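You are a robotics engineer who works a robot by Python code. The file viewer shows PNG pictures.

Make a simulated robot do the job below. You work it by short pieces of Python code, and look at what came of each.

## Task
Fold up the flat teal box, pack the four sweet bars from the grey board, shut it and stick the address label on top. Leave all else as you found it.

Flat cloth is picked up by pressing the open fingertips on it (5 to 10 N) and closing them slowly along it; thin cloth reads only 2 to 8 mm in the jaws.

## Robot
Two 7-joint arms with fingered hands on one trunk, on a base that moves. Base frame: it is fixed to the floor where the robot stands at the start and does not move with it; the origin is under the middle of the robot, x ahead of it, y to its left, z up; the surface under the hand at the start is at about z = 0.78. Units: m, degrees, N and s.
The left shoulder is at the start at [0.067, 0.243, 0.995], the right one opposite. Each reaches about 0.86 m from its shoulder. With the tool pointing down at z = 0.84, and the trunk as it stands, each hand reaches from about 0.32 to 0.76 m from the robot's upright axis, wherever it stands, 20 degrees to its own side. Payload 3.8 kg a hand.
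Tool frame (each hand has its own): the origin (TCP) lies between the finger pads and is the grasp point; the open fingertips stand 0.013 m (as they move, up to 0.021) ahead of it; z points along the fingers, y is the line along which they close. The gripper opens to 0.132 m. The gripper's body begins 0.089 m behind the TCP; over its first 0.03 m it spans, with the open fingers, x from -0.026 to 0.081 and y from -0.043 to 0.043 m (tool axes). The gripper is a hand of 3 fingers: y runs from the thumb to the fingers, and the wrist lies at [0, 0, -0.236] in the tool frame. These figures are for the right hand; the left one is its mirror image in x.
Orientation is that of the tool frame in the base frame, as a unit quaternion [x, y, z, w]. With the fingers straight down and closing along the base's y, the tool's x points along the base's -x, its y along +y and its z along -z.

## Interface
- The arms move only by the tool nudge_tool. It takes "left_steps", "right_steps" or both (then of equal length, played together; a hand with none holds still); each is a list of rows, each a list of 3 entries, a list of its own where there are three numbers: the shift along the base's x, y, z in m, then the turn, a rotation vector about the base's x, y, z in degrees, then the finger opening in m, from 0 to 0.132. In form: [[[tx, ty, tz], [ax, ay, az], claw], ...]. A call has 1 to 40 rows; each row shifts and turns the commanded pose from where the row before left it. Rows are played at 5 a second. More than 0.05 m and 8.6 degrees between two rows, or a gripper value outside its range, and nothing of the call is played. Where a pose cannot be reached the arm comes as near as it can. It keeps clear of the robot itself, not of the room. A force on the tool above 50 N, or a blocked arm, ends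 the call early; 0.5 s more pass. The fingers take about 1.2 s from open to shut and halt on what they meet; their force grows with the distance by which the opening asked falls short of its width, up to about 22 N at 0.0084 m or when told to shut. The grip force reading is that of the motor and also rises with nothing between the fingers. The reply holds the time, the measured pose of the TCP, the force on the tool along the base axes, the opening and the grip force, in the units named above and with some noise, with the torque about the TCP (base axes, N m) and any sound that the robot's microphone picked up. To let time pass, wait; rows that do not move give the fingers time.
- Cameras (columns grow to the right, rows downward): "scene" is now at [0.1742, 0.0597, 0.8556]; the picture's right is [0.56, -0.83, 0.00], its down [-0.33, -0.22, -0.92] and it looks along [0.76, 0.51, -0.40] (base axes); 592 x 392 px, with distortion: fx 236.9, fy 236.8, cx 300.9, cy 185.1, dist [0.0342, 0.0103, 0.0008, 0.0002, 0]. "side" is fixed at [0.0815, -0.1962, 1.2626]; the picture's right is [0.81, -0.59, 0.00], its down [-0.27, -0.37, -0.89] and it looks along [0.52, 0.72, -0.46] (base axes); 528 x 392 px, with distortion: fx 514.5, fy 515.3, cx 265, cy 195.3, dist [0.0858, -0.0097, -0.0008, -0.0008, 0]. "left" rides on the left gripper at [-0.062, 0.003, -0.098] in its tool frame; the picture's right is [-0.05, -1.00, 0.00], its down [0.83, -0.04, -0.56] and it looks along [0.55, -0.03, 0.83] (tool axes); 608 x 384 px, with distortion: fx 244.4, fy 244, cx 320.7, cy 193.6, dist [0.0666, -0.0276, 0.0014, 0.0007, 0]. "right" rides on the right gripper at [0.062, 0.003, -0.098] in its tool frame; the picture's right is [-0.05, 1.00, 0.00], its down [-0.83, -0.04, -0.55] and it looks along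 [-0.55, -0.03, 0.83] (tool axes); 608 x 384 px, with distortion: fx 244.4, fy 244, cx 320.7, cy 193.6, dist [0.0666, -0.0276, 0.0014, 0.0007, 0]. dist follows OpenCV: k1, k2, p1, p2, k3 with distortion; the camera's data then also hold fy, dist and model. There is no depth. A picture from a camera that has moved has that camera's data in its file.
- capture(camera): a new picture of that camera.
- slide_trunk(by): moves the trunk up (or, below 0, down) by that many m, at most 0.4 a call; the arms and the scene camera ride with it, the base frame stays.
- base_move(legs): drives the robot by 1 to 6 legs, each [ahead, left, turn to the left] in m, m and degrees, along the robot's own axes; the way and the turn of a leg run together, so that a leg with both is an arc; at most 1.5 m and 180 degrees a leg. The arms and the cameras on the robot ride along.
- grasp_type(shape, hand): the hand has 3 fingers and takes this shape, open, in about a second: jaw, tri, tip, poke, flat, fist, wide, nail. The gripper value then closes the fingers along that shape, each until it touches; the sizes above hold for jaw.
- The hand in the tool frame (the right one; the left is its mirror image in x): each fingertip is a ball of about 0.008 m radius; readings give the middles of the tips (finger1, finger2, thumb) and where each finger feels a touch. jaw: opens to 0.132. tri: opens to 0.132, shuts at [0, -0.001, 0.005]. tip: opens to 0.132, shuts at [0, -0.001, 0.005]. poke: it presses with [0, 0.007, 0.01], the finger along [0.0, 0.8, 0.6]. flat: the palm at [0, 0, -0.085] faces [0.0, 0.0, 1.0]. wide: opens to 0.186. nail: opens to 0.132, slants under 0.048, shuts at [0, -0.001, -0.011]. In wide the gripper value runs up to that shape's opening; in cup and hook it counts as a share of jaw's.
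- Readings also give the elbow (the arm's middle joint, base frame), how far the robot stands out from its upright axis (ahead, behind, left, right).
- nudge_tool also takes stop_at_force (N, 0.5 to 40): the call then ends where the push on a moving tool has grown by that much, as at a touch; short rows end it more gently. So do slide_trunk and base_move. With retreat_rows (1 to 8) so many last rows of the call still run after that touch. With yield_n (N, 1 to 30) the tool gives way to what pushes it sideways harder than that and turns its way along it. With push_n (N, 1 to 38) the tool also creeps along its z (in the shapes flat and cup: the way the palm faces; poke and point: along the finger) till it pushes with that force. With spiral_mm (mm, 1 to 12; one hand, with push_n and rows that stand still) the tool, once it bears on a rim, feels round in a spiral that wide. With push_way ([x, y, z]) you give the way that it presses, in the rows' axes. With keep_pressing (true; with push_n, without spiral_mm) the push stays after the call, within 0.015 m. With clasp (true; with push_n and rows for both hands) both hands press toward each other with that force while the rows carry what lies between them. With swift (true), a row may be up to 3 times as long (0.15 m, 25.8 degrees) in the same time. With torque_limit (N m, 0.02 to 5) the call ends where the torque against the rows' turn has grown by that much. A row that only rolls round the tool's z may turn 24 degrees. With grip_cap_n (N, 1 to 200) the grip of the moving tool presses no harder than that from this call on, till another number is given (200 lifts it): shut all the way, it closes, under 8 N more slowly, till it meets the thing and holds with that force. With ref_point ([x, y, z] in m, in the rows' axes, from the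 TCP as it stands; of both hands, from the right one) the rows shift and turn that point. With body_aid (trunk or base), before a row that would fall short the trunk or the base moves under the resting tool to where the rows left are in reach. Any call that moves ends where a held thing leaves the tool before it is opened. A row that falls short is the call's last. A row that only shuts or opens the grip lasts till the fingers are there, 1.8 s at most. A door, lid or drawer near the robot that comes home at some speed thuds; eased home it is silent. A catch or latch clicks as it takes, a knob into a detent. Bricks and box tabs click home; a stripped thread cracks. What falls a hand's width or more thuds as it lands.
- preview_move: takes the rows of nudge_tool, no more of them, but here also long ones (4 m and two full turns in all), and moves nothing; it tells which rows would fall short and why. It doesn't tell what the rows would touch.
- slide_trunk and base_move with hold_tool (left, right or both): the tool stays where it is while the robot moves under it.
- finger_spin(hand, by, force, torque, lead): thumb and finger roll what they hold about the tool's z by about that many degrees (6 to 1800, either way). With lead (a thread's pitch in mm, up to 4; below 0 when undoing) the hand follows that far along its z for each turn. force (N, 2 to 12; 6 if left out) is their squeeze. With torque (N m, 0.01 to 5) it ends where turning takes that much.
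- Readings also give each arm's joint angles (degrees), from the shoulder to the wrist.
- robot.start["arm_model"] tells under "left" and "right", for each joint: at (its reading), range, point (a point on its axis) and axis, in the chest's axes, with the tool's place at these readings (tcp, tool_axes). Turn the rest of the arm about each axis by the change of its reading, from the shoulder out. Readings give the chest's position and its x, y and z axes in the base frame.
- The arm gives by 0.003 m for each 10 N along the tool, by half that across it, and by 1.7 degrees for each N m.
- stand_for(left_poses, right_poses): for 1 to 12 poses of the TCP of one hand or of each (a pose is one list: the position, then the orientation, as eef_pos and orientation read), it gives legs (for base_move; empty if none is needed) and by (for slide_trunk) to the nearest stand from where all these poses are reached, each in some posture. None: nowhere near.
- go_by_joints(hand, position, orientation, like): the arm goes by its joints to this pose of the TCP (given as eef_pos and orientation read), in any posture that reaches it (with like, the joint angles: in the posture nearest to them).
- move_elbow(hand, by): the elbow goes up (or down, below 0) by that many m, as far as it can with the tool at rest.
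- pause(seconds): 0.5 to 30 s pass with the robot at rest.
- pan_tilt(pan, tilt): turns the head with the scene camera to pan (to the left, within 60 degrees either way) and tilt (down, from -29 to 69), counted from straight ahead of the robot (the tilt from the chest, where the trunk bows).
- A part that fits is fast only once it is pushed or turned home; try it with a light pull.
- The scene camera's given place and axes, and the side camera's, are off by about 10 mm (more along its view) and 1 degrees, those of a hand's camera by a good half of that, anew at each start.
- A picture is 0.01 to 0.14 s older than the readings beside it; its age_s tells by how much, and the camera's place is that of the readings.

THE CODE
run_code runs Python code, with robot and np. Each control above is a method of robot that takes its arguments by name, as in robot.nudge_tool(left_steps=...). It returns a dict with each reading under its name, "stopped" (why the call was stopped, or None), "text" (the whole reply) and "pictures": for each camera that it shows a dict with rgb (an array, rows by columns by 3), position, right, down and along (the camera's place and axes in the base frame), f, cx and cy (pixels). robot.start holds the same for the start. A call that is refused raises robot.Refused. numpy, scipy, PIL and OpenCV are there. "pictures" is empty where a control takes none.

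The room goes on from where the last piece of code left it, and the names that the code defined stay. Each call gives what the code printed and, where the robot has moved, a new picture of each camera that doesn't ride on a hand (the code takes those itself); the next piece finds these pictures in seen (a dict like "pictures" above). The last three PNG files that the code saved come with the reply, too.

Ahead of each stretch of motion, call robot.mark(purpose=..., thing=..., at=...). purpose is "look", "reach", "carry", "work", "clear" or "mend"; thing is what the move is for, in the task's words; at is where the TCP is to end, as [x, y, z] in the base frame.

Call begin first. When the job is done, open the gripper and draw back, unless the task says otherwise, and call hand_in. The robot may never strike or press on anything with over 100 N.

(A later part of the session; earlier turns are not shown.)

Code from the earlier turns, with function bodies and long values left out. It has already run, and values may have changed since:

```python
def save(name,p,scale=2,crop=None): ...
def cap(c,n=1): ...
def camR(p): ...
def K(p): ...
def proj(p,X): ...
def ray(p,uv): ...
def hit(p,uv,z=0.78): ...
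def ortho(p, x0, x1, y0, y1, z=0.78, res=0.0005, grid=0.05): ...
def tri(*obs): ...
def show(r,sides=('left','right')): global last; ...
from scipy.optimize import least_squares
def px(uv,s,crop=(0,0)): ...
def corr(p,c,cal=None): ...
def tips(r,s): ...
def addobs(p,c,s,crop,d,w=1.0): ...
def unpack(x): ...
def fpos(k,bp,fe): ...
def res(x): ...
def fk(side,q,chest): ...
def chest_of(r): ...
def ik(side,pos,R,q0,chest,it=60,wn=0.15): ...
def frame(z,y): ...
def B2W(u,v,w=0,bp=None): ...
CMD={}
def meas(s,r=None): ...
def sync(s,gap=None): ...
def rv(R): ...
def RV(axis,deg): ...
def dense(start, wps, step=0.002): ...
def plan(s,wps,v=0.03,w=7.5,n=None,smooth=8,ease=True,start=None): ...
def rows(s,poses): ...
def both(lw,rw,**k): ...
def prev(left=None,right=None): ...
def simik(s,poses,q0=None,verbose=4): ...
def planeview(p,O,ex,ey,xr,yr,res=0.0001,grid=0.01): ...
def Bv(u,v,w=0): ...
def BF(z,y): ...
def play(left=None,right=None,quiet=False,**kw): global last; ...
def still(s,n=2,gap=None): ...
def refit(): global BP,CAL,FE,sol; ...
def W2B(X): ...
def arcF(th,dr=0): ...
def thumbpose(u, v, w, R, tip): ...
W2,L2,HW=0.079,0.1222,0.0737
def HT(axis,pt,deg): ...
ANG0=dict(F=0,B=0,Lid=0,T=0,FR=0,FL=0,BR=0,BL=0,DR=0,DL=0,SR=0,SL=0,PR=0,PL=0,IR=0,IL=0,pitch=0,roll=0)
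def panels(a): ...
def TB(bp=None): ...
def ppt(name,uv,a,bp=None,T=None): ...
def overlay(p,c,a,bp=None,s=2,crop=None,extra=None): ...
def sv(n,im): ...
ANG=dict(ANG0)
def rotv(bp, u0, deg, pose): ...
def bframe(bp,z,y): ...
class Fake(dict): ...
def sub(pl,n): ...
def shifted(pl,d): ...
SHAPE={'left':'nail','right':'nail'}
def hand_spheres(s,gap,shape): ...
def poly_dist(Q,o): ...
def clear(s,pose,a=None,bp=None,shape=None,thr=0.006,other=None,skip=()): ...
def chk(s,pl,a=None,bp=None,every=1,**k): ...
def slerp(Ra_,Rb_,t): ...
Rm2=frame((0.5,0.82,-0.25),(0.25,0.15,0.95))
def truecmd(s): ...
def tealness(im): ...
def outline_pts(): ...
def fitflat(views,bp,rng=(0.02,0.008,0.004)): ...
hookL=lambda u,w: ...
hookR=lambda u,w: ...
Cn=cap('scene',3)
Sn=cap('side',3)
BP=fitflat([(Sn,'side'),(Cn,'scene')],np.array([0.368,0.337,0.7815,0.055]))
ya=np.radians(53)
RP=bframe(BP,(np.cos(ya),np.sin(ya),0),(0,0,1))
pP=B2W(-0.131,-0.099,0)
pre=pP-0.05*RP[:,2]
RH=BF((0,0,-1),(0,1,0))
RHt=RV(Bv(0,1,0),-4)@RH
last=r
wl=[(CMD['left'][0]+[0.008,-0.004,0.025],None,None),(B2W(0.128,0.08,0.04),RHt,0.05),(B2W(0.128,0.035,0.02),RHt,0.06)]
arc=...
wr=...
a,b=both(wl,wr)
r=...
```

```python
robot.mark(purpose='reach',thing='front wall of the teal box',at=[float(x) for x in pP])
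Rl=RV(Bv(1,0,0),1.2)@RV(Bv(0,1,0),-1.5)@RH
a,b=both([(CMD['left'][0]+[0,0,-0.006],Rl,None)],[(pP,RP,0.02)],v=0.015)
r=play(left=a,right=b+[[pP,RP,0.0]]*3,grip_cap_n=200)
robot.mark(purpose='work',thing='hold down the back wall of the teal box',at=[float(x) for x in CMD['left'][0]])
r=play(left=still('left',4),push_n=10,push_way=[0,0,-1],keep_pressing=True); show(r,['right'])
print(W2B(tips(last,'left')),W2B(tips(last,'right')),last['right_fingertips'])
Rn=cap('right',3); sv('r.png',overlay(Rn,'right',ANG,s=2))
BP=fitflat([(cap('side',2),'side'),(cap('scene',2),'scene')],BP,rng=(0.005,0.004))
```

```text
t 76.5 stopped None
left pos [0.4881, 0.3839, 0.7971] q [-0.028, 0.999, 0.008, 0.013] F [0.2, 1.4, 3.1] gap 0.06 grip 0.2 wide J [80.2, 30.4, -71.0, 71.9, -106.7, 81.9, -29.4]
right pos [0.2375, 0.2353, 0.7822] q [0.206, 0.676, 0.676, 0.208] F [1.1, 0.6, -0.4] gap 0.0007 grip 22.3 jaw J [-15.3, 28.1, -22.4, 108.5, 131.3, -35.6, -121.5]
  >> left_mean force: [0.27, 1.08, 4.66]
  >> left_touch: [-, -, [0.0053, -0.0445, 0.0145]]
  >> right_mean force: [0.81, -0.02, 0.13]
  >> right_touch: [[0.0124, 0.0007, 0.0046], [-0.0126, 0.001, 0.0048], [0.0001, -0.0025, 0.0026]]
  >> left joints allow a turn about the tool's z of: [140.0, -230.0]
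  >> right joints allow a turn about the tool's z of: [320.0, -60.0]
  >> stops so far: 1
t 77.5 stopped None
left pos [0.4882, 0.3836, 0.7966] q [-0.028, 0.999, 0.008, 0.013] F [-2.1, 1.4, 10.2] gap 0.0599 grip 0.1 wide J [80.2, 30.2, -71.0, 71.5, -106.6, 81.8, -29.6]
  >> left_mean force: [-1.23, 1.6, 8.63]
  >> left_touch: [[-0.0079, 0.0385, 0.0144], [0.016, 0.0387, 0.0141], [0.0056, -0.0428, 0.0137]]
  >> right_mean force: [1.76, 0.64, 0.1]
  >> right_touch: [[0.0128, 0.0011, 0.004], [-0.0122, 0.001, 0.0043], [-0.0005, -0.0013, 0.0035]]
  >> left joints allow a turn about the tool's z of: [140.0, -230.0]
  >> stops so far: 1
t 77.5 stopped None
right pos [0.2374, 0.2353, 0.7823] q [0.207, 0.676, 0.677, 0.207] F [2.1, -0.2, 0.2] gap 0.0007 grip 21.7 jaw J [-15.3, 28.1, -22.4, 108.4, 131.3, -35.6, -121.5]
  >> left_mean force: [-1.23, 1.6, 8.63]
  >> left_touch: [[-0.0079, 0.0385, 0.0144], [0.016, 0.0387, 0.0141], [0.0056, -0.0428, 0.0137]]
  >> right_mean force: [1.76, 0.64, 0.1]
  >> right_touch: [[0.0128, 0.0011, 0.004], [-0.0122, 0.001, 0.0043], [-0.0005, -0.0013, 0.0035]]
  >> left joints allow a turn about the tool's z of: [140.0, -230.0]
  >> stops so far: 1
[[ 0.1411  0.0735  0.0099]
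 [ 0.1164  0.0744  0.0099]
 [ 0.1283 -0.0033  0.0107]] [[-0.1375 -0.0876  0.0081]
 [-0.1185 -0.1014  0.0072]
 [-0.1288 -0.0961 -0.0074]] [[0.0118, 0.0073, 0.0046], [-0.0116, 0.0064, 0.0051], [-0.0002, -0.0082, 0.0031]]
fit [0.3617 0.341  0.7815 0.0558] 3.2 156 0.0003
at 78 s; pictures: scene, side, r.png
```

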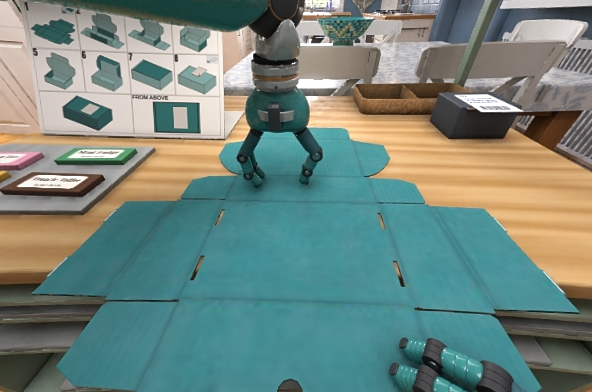

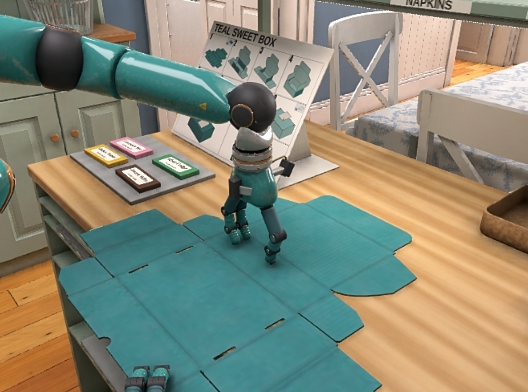

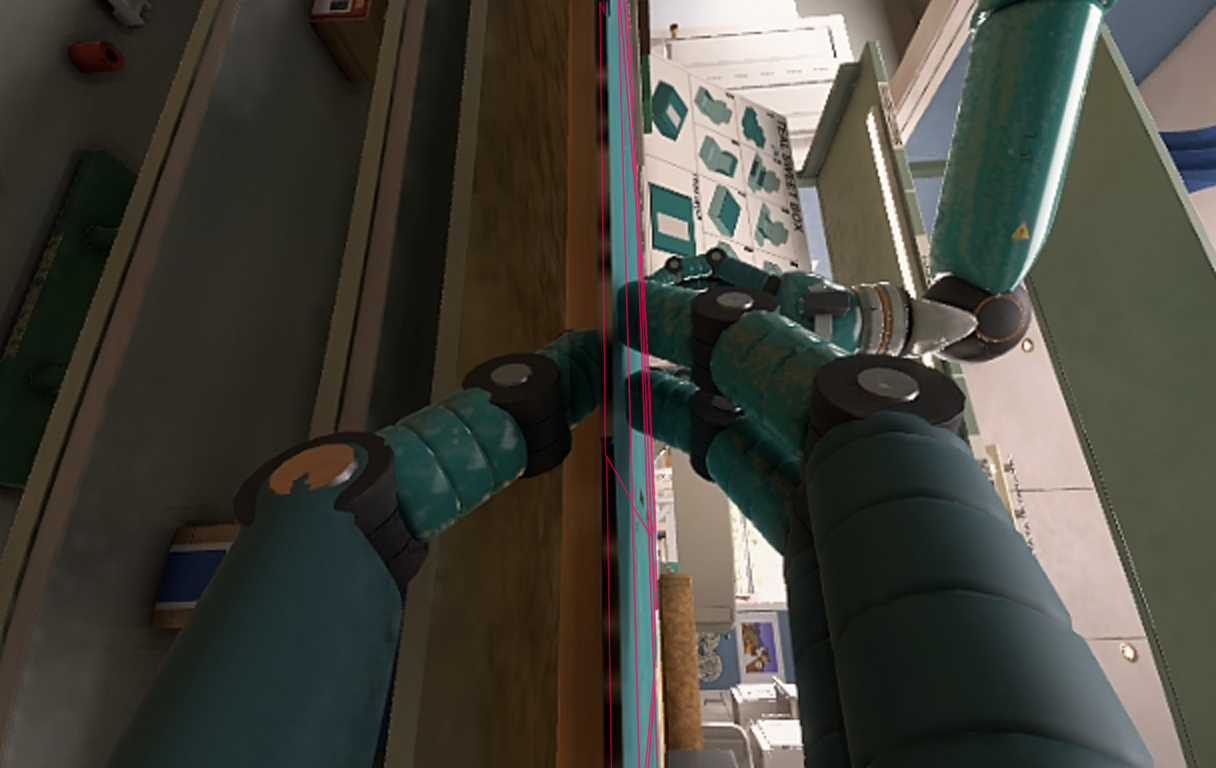

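```python
PIN=(pP.copy(),RP.copy(),0.0); BPp=BP.copy()
def pin(phi,de,bp=None): 
    bp=BPp if bp is None else bp
    return rotv(bp,W2,phi,rotv(bp,-W2,de,PIN))
wp=[pin(t,min(8,t*0.4)) for t in np.arange(2,63,2)]
pl=plan('right',wp,v=0.017,w=5,smooth=0); print(len(pl)); r=prev(right=pl)
robot.mark(purpose='work',thing='fold the back crease of the teal box',at=[float(x) for x in pl[-1][0]])
r=play(right=pl); print(last['right_elbow'],last['right_ft_torque'],last['left_contact_force'])
A=dict(ANG,pitch=62,B=62,F=8)
sv('a.png',overlay(cap('scene',2),'scene',A,s=2)); sv('b.png',overlay(cap('side',2),'side',A,s=2)); sv('l.png',overlay(cap('left',2),'left',A,s=2))
```

```text
16
PREVIEW: every row is in reach
right fingertips at the last pose, as now bent (base frame): [[0.36, 0.252, 0.978], [0.366, 0.239, 0.959], [0.349, 0.243, 0.964]]
t 81.2 stopped None
right pos [0.3561, 0.241, 0.9696] q [0.55, 0.693, 0.416, -0.211] F [-2.1, -0.4, 2.6] gap 0.0008 grip 22.6 jaw J [107.3, 78.8, -114.7, 126.6, 165.0, -10.3, -19.1]
  >> left_touch: [-, [0.0167, 0.0392, 0.015], [0.0045, -0.0444, 0.0145]]
  >> right_touch: [[0.0113, 0.0008, 0.0034], [-0.0122, 0.001, 0.0056], [-0.0002, -0.0016, 0.003]]
  >> right joints allow a turn about the tool's z of: [190.0, -200.0]
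  >> stops so far: 1
[0.1894, -0.1667, 1.266] [0.01, 0.0, 0.0] [2.6, 1.1, 8.8]
at 81 s; pictures: scene, side, a.png, b.png, l.png
```

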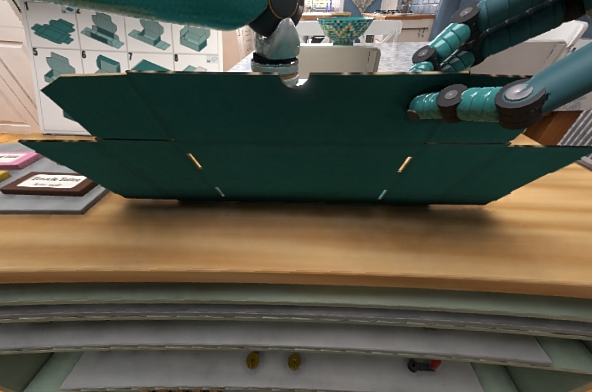

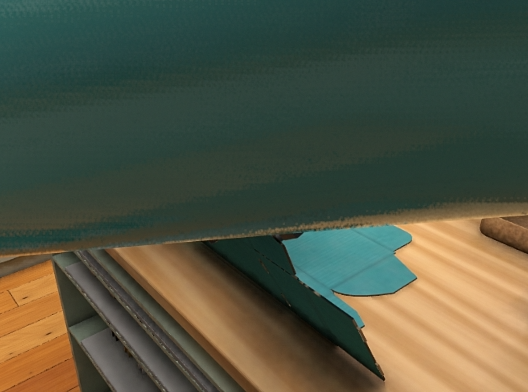

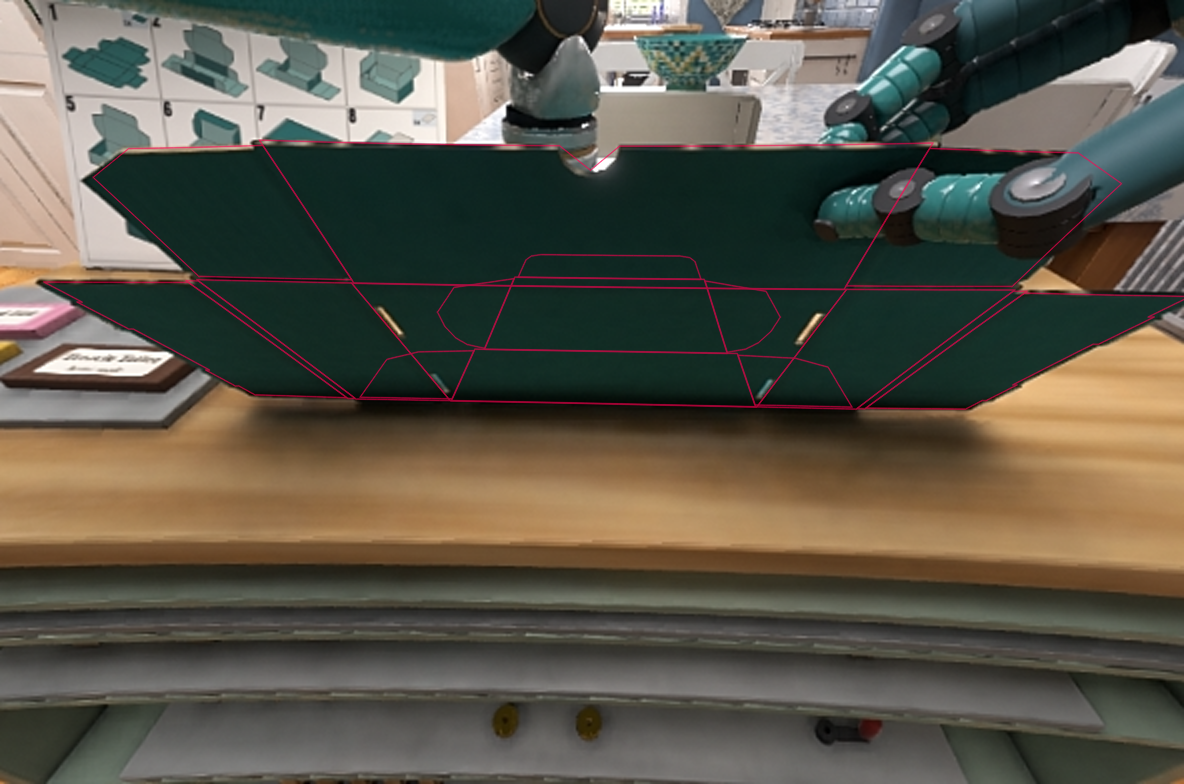

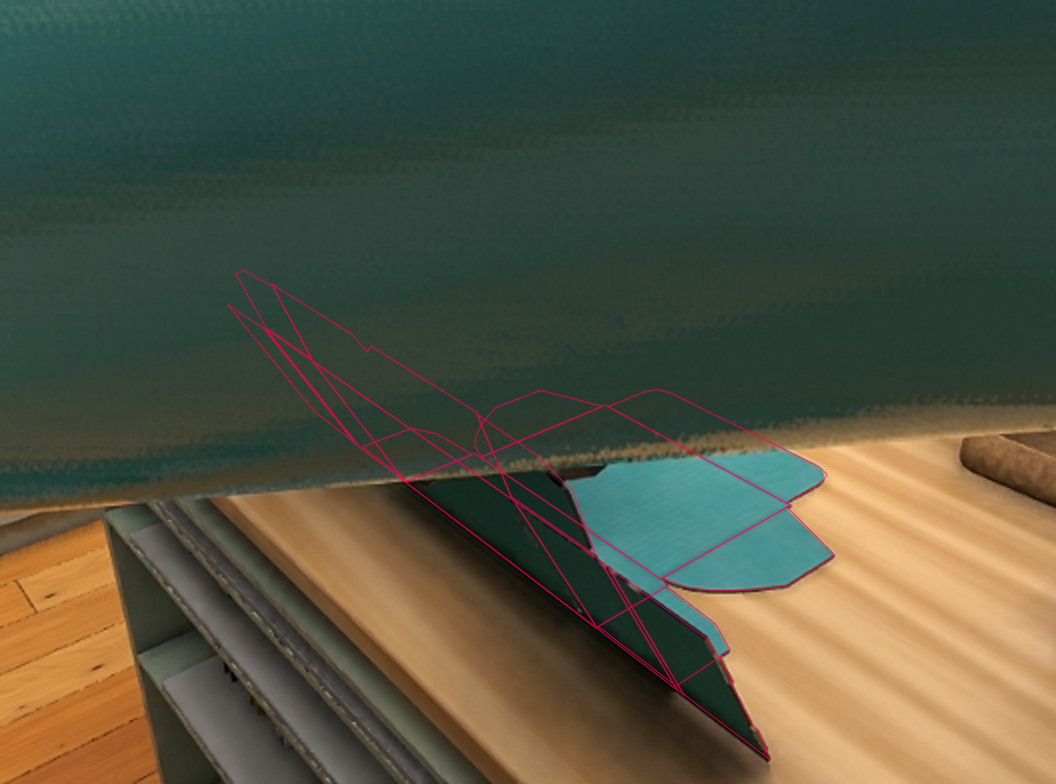

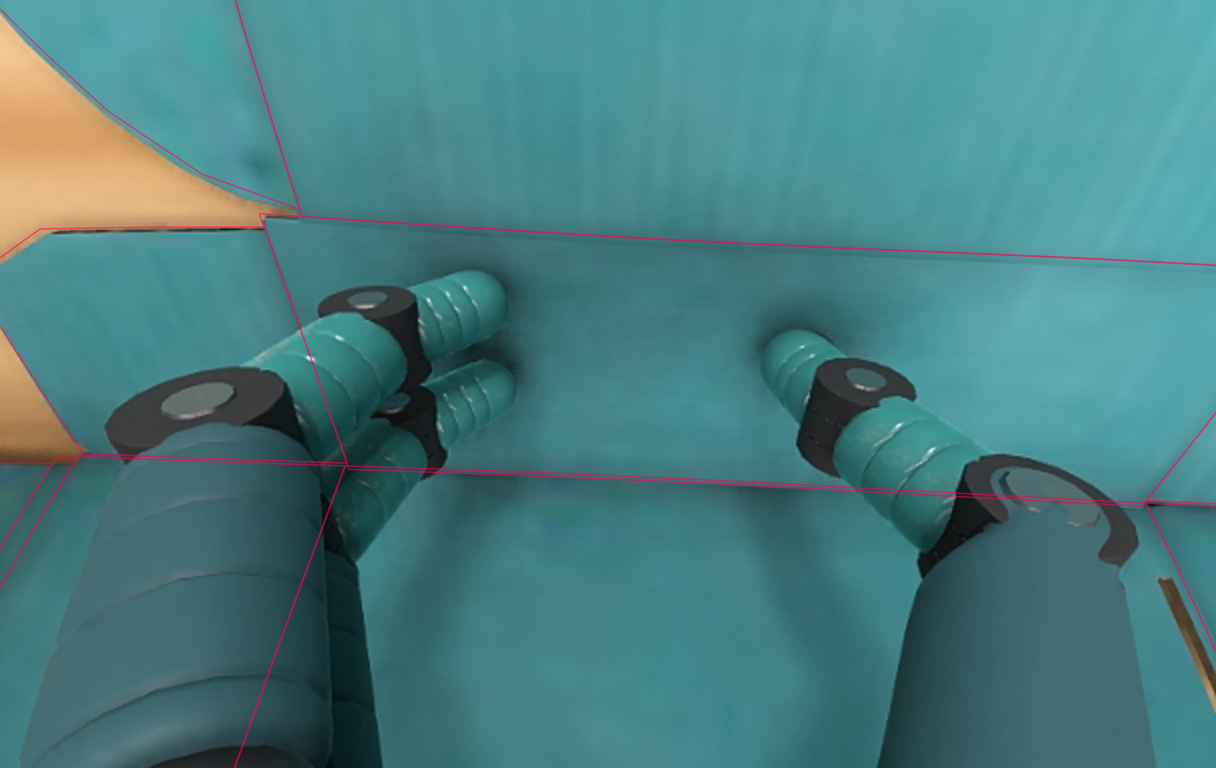

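```python
sync('left'); CMD['left'][1]=Rl; CMD['left'][0]=truecmd('left'); print(CMD['left'][0])
pl0=CMD['left'][0]
a=plan('left',[(pl0+[0.005,0.01,0.06],None,None),((0.47,0.61,0.99),BF((0,0,-1),(0,1,0)),0.04)],v=0.04)
chk('left',a[1:],A); r=prev(left=a)
robot.mark(purpose='clear',thing='back wall of the teal box',at=[0.47,0.61,0.99])
r=play(left=a); show(r,['right'])
sv('b.png',overlay(cap('side',2),'side',A,s=2)); sv('l.png',overlay(cap('left',2),'left',A,s=2)); sv('a.png',overlay(cap('scene',2),'scene',A,s=2))
for top in (108,114,120):
    r=prev(right=plan('right',[pin(t,np.interp(t,[62,110],[8,0])) for t in np.arange(64,top+1,2)],v=0.017,w=5,smooth=0))
```

```text
[0.4882 0.3835 0.7916]
PREVIEW: every row is in reach
left fingertips at the last pose, as now bent (base frame): [[0.48, 0.648, 0.984], [0.456, 0.647, 0.985], [0.472, 0.571, 0.986]]
t 83.7 stopped None
left pos [0.4715, 0.6103, 0.9912] q [-0.029, 1.0, -0.002, 0.0] F [-0.7, 0.4, -0.3] gap 0.0385 grip 0.1 wide J [83.6, 68.1, -58.0, 89.7, -88.2, 96.7, -46.7]
  >> right_touch: [[0.0114, -0.0004, 0.0046], [-0.012, 0.0024, 0.0048], [0.0004, -0.0021, 0.0026]]
  >> left joints allow a turn about the tool's z of: [120.0, -220.0]
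  >> stops so far: 1
t 83.7 stopped None
right pos [0.3567, 0.24, 0.9677] q [0.548, 0.694, 0.416, -0.211] F [0.6, 0.6, 0.6] gap 0.0008 grip 21.8 jaw J [107.2, 78.8, -114.6, 126.7, 164.9, -10.1, -19.2]
  >> right_touch: [[0.0114, -0.0004, 0.0046], [-0.012, 0.0024, 0.0048], [0.0004, -0.0021, 0.0026]]
  >> left joints allow a turn about the tool's z of: [120.0, -220.0]
  >> stops so far: 1
PREVIEW: every row is in reach
right fingertips at the last pose, as now bent (base frame): [[0.519, 0.26, 0.984], [0.515, 0.246, 0.965], [0.504, 0.252, 0.98]]
PREVIEW: every row is in reach
right fingertips at the last pose, as now bent (base frame): [[0.539, 0.261, 0.976], [0.534, 0.247, 0.957], [0.524, 0.252, 0.973]]
PREVIEW: right hand would fall short: row 13, 14 (row 13: the arm is stretched; short by 0.005 m and 1.0 degrees; the last pose is in reach with the trunk moved by -0.05 m; with body_aid the robot looks for a place from which the rows are in reach)
right fingertips at the last pose, as now bent (base frame): [[0.559, 0.263, 0.965], [0.552, 0.249, 0.947], [0.544, 0.254, 0.964]]
at 84 s; pictures: scene, side, b.png, l.png, a.png
```

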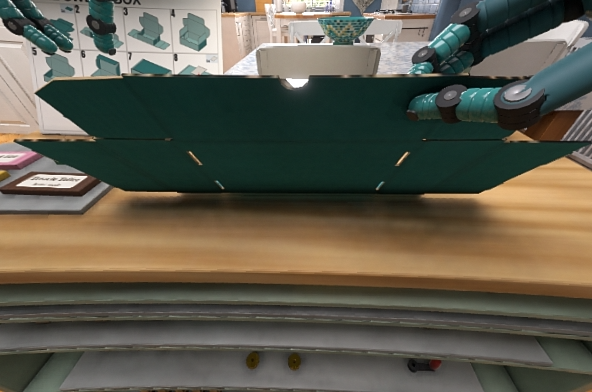

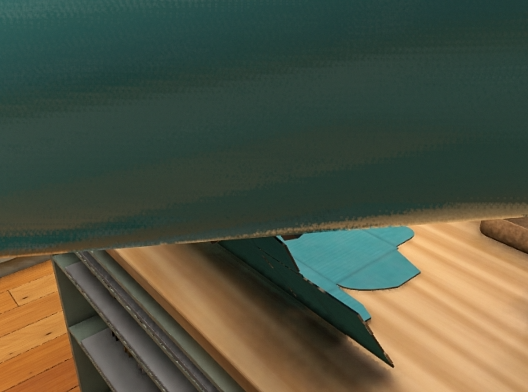

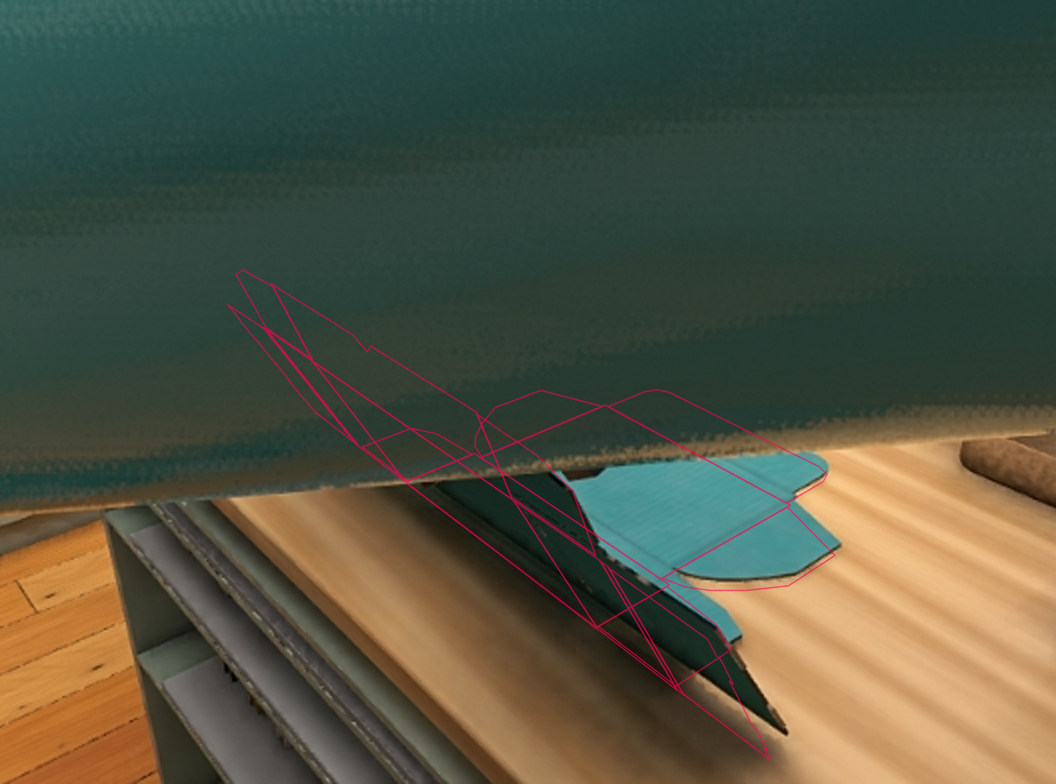

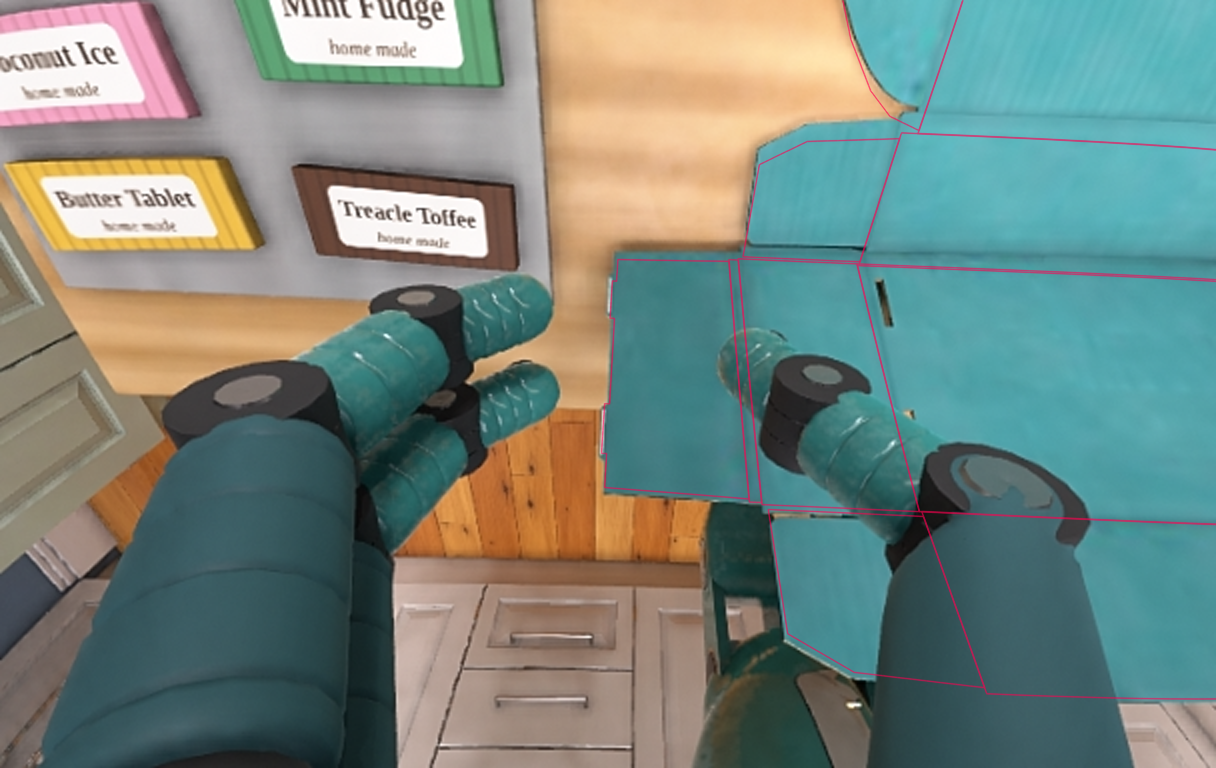

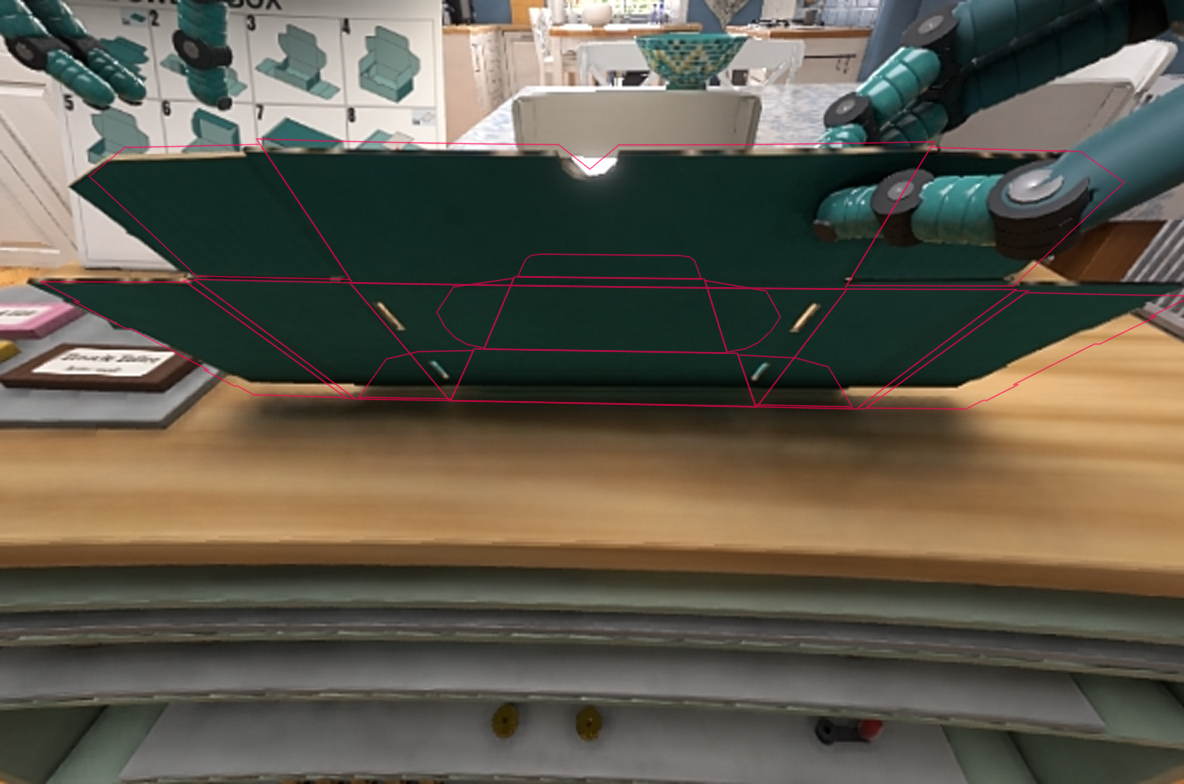

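```python
def pin2(t,de,dz):
    p,R,g=pin(t,de); return (p+[0,0,dz],R,g)
pl=plan('right',[pin2(t,np.interp(t,[62,80,114],[8,-4,0]),np.interp(t,[62,80],[0,-0.003])) for t in np.arange(64,115,2)],v=0.016,w=5,smooth=0); r=prev(right=pl)
robot.mark(purpose='work',thing='fold the back crease of the teal box',at=[float(x) for x in pl[-1][0]])
r=play(right=pl); print(last['right_elbow'],last['right_ft_torque'])
A=dict(ANG,pitch=114,B=114,F=0)
sv('a.png',overlay(cap('scene',2),'scene',A,s=2)); sv('b.png',overlay(cap('side',2),'side',A,s=2)); sv('l.png',overlay(cap('left',2),'left',A,s=2))
```

```text
PREVIEW: every row is in reach
right fingertips at the last pose, as now bent (base frame): [[0.539, 0.262, 0.973], [0.534, 0.247, 0.954], [0.524, 0.253, 0.97]]
t 86.8 stopped None
right pos [0.5298, 0.2502, 0.9725] q [0.667, 0.571, 0.163, -0.45] F [-2.9, -0.9, 8.6] gap 0.0011 grip 21.7 jaw J [89.5, 36.0, -74.5, 35.0, 147.4, -88.7, 20.9]
  >> right_touch: [[0.0129, 0.0013, 0.0043], [-0.0118, -0.0021, 0.0032], [-0.0022, -0.0023, 0.0039]]
  >> right joints allow a turn about the tool's z of: [150.0, -200.0]
  >> stops so far: 1
[0.3115, 0.0064, 1.1406] [0.05, 0.16, -0.03]
at 87 s; pictures: scene, side, a.png, b.png, l.png
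```

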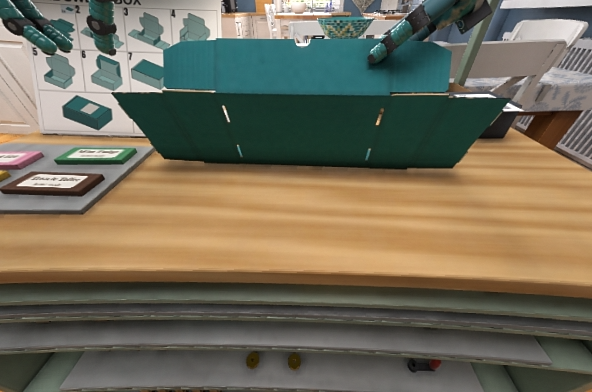

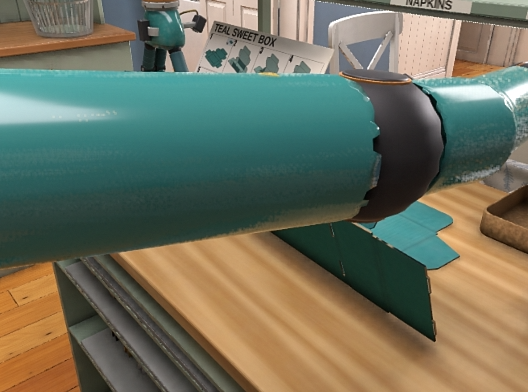

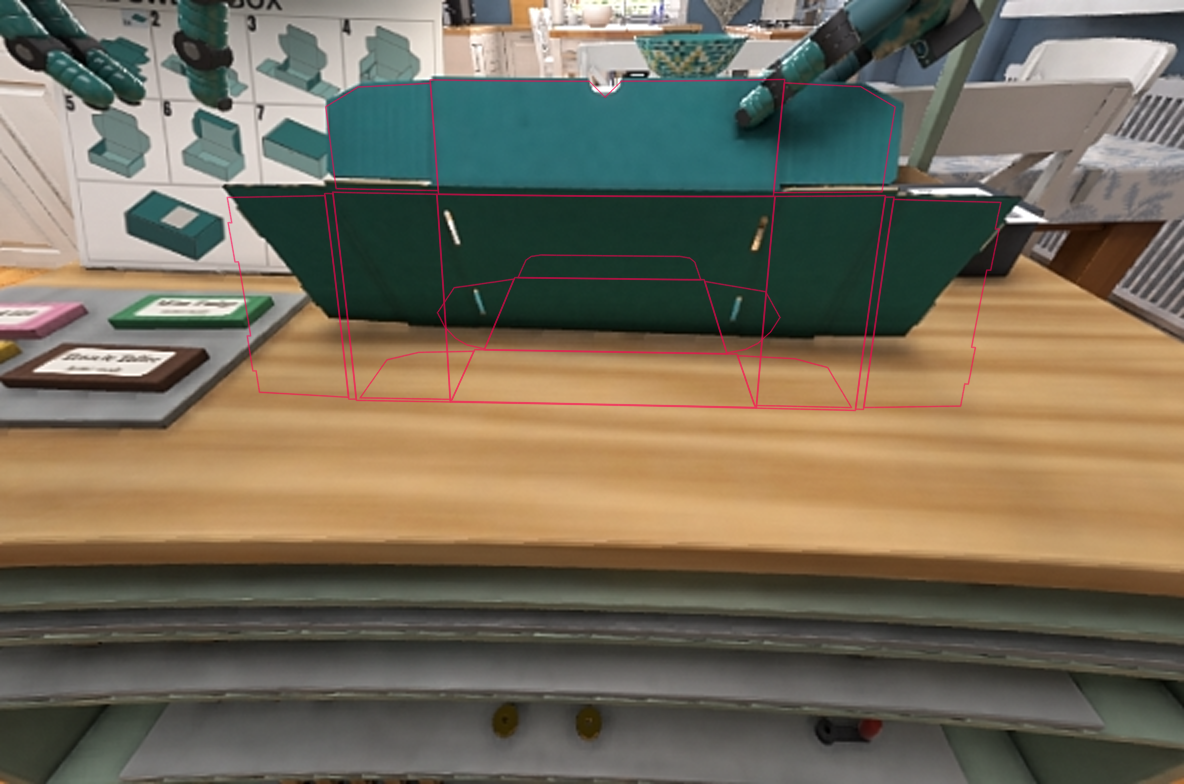

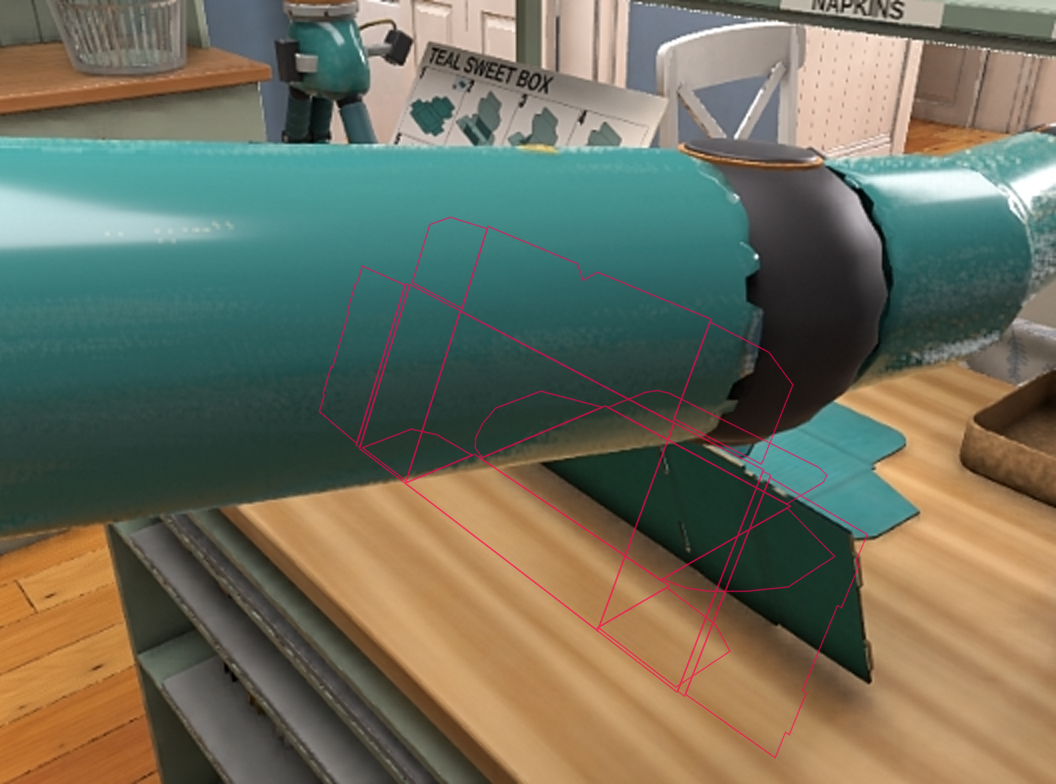

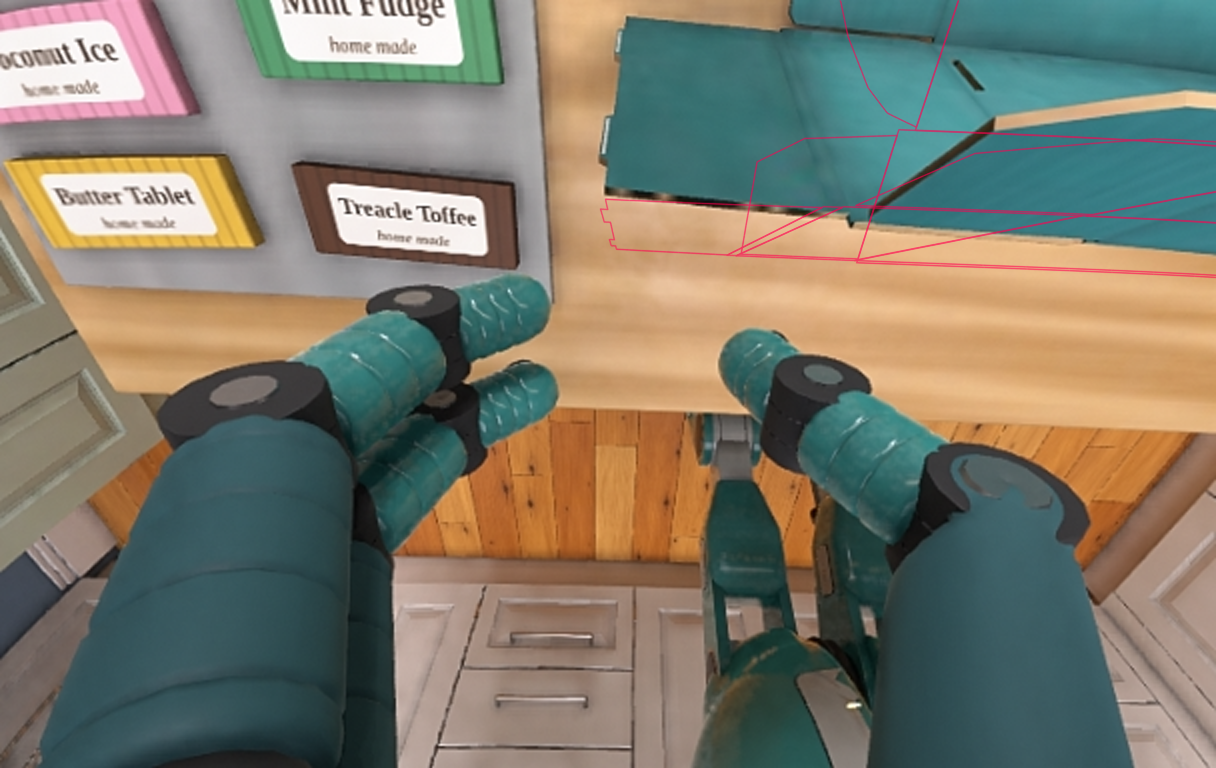

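```python
def fitpts(obs,bp,a,free,prior=None,tie=None,verbose=True):
    # obs: (picture, camera, panel, (u,v), pixel); free: names out of x,y,z,yaw and the angles
    bp=np.array(bp,float); a={**ANG0,**a}; idx={'x':0,'y':1,'z':2,'yaw':3}
    def get(x):
        b=bp.copy(); aa=dict(a)
        for n,v in zip(free,x):
            if n in idx: b[idx[n]]=v
            else: aa[n]=v
        if tie: tie(aa)
        return b,aa
    cams={id(o[0]):corr(o[0],o[1]) for o in obs}
    x0=np.array([bp[idx[n]] if n in idx else a[n] for n in free],float)
    sc=np.array([0.01 if n in idx else 2.0 for n in free])
    def f(x):
        b,aa=get(x); T=panels(aa)[0]
        return np.r_[np.concatenate([proj(cams[id(p)],ppt(n,uv,aa,b,T))-q for p,c,n,uv,q in obs]),(x-x0)/sc*0.03]
    s_=least_squares(f,x0,loss='soft_l1',x_scale=sc); b,aa=get(s_.x)
    if verbose: print('bp',b,'yaw %.2f'%np.degrees(b[3]),{k:round(float(v),1) for k,v in aa.items() if k in free or v}); print(' resid',np.linalg.norm(s_.fun[:2*len(obs)].reshape(-1,2),axis=1).round(1))
    return b,aa
def ob(p,c,s,lst,crop=(0,0)): return [(p,c,n,uv,px(q,s,crop)) for n,uv,q in lst]
Cn,Sn,Ln=cap('scene',2),cap('side',2),cap('left',2)
obs=ob(Cn,'scene',2,[('FL',(-.1347,.1953),(326,100)),('F',(-.1527,.121),(433,77)),('F',(-.1527,-.121),(784,80)),('FR',(-.1347,-.1953),(902,102)),('IL',(-.0735,.2744),(223,185)),('IL',(.0735,.2744),(330,317)),('IR',(.0735,-.2744),(908,335)),('bot',(-.042,.1171),(452,228)),('bot',(-.042,-.1171),(758,234)),('bot',(.042,.1171),(479,302)),('bot',(.042,-.1171),(737,309))])
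obs+=ob(Sn,'side',2,[('IR',(.0735,-.2744),(871,681)),('IR',(-.0735,-.2744),(852,531)),('bot',(.042,-.1171),(685,536)),('DR',(.2782,-.1762),(919,513)),('Lid',(.3071,-.1114),(874,467))])
obs+=ob(Ln,'left',2,[('IL',(.0735,.2744),(627,17)),('IL',(-.0735,.2744),(606,193)),('bot',(.042,.1171),(969,76))])
bpA,A=fitpts(obs,BP+[0.1,0,0,0],dict(pitch=77,B=77,F=45),['x','y','z','yaw','pitch','roll','B','F'])
p,R=meas('right'); T=panels(A)[0]; Ti=np.linalg.inv(TB(bpA)@T['F'])
print('TCP in F',Ti[:3,:3]@p+Ti[:3,3],'\naxes in F\n',Ti[:3,:3]@R); print('F crease',ppt('F',(-W2,0),A,bpA),'B crease',ppt('bot',(W2,0),A,bpA)); print(last['right_fingertips'])
```

```text
bp [0.4688 0.3485 0.7839 0.0144] yaw 0.83 {'F': 54.0, 'B': 69.5, 'pitch': 70.2, 'roll': -0.4}
 resid [1.7 0.3 2.2 0.9 0.8 0.5 1.5 0.8 1.4 0.9 0.5 0.2 0.3 1.2 0.4 0.4 1.2 1.2 1.7]
TCP in F [-0.1314 -0.0994  0.0026] 
axes in F
 [[-0.779  -0.1688  0.6039]
 [ 0.607   0.039   0.7938]
 [-0.1575  0.9849  0.0721]]
F crease [0.4962 0.3489 0.9304] B crease [0.5497 0.3496 0.7826]
[[0.0119, 0.007, 0.0034], [-0.0113, 0.0031, 0.0039], [0.0004, -0.0094, 0.0024]]
at 87 s; pictures: none, as the robot has not moved
```

```python
p,R=CMD['right'][0],CMD['right'][1]
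def Fframe(bp,a): return TB(bp)@panels(a)[0]['F']
TF=Fframe(bpA,A); pm,Rm_=meas('right')
gp=np.linalg.inv(TF)[:3,:3]@pm+np.linalg.inv(TF)[:3,3]; gR_=TF[:3,:3].T@Rm_
def hold_pose(bp,a):
    T=Fframe(bp,a); return (T[:3,:3]@gp+T[:3,3],T[:3,:3]@gR_,0.0)
bpT=np.array([0.3635,0.335,0.7825,np.radians(3.2)])
wp=[];As=[]
for t in np.linspace(0,1,25)[1:]:
    phi=70*(1-t); k=min(1,t*1.15); b=bpA+(bpT-bpA)*k; aa=dict(pitch=phi,B=max(phi,50),F=(124-6*t)-phi)
    wp.append(hold_pose(b,aa)); As.append((b,aa))
pl=plan('right',wp,v=0.018,w=5,smooth=0); print(len(pl),pl[-1][0]); r=prev(right=pl)
print(clear('right',[pl[-1][0],pl[-1][1],0.05],As[-1][1],bpT,thr=0.01))
robot.mark(purpose='work',thing='fold up the front wall of the teal box',at=[float(x) for x in pl[-1][0]])
r=play(right=pl); print(last['right_elbow'],last['right_ft_torque'])
BP=bpT.copy(); A=dict(ANG,B=50,F=118)
Cn,Sn,Ln=cap('scene',2),cap('side',2),cap('left',2)
sv('a.png',overlay(Cn,'scene',A,s=2)); sv('b.png',overlay(Sn,'side',A,s=2)); sv('l.png',overlay(Ln,'left',A,s=2))
```

```text
17 [0.3179 0.2329 0.8261]
PREVIEW: every row is in reach
right fingertips at the last pose, as now bent (base frame): [[0.326, 0.244, 0.831], [0.319, 0.229, 0.814], [0.309, 0.234, 0.827]]
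[]
t 90.8 stopped None
right pos [0.3195, 0.2328, 0.8314] q [0.644, 0.608, 0.196, -0.421] F [0.7, -1.4, 15.9] gap 0.0008 grip 22.1 jaw J [58.6, 61.9, -69.2, 101.0, 129.5, -50.8, 24.9]
  >> right_touch: [[0.01, -0.0029, 0.0053], [-0.0146, 0.0042, 0.0081], [0.0009, -0.0054, 0.0029]]
  >> right joints allow a turn about the tool's z of: [170.0, -210.0]
  >> stops so far: 1
[0.193, -0.1581, 1.0738] [0.02, -0.19, 0.03]
at 91 s; pictures: scene, side, a.png, b.png, l.png
```

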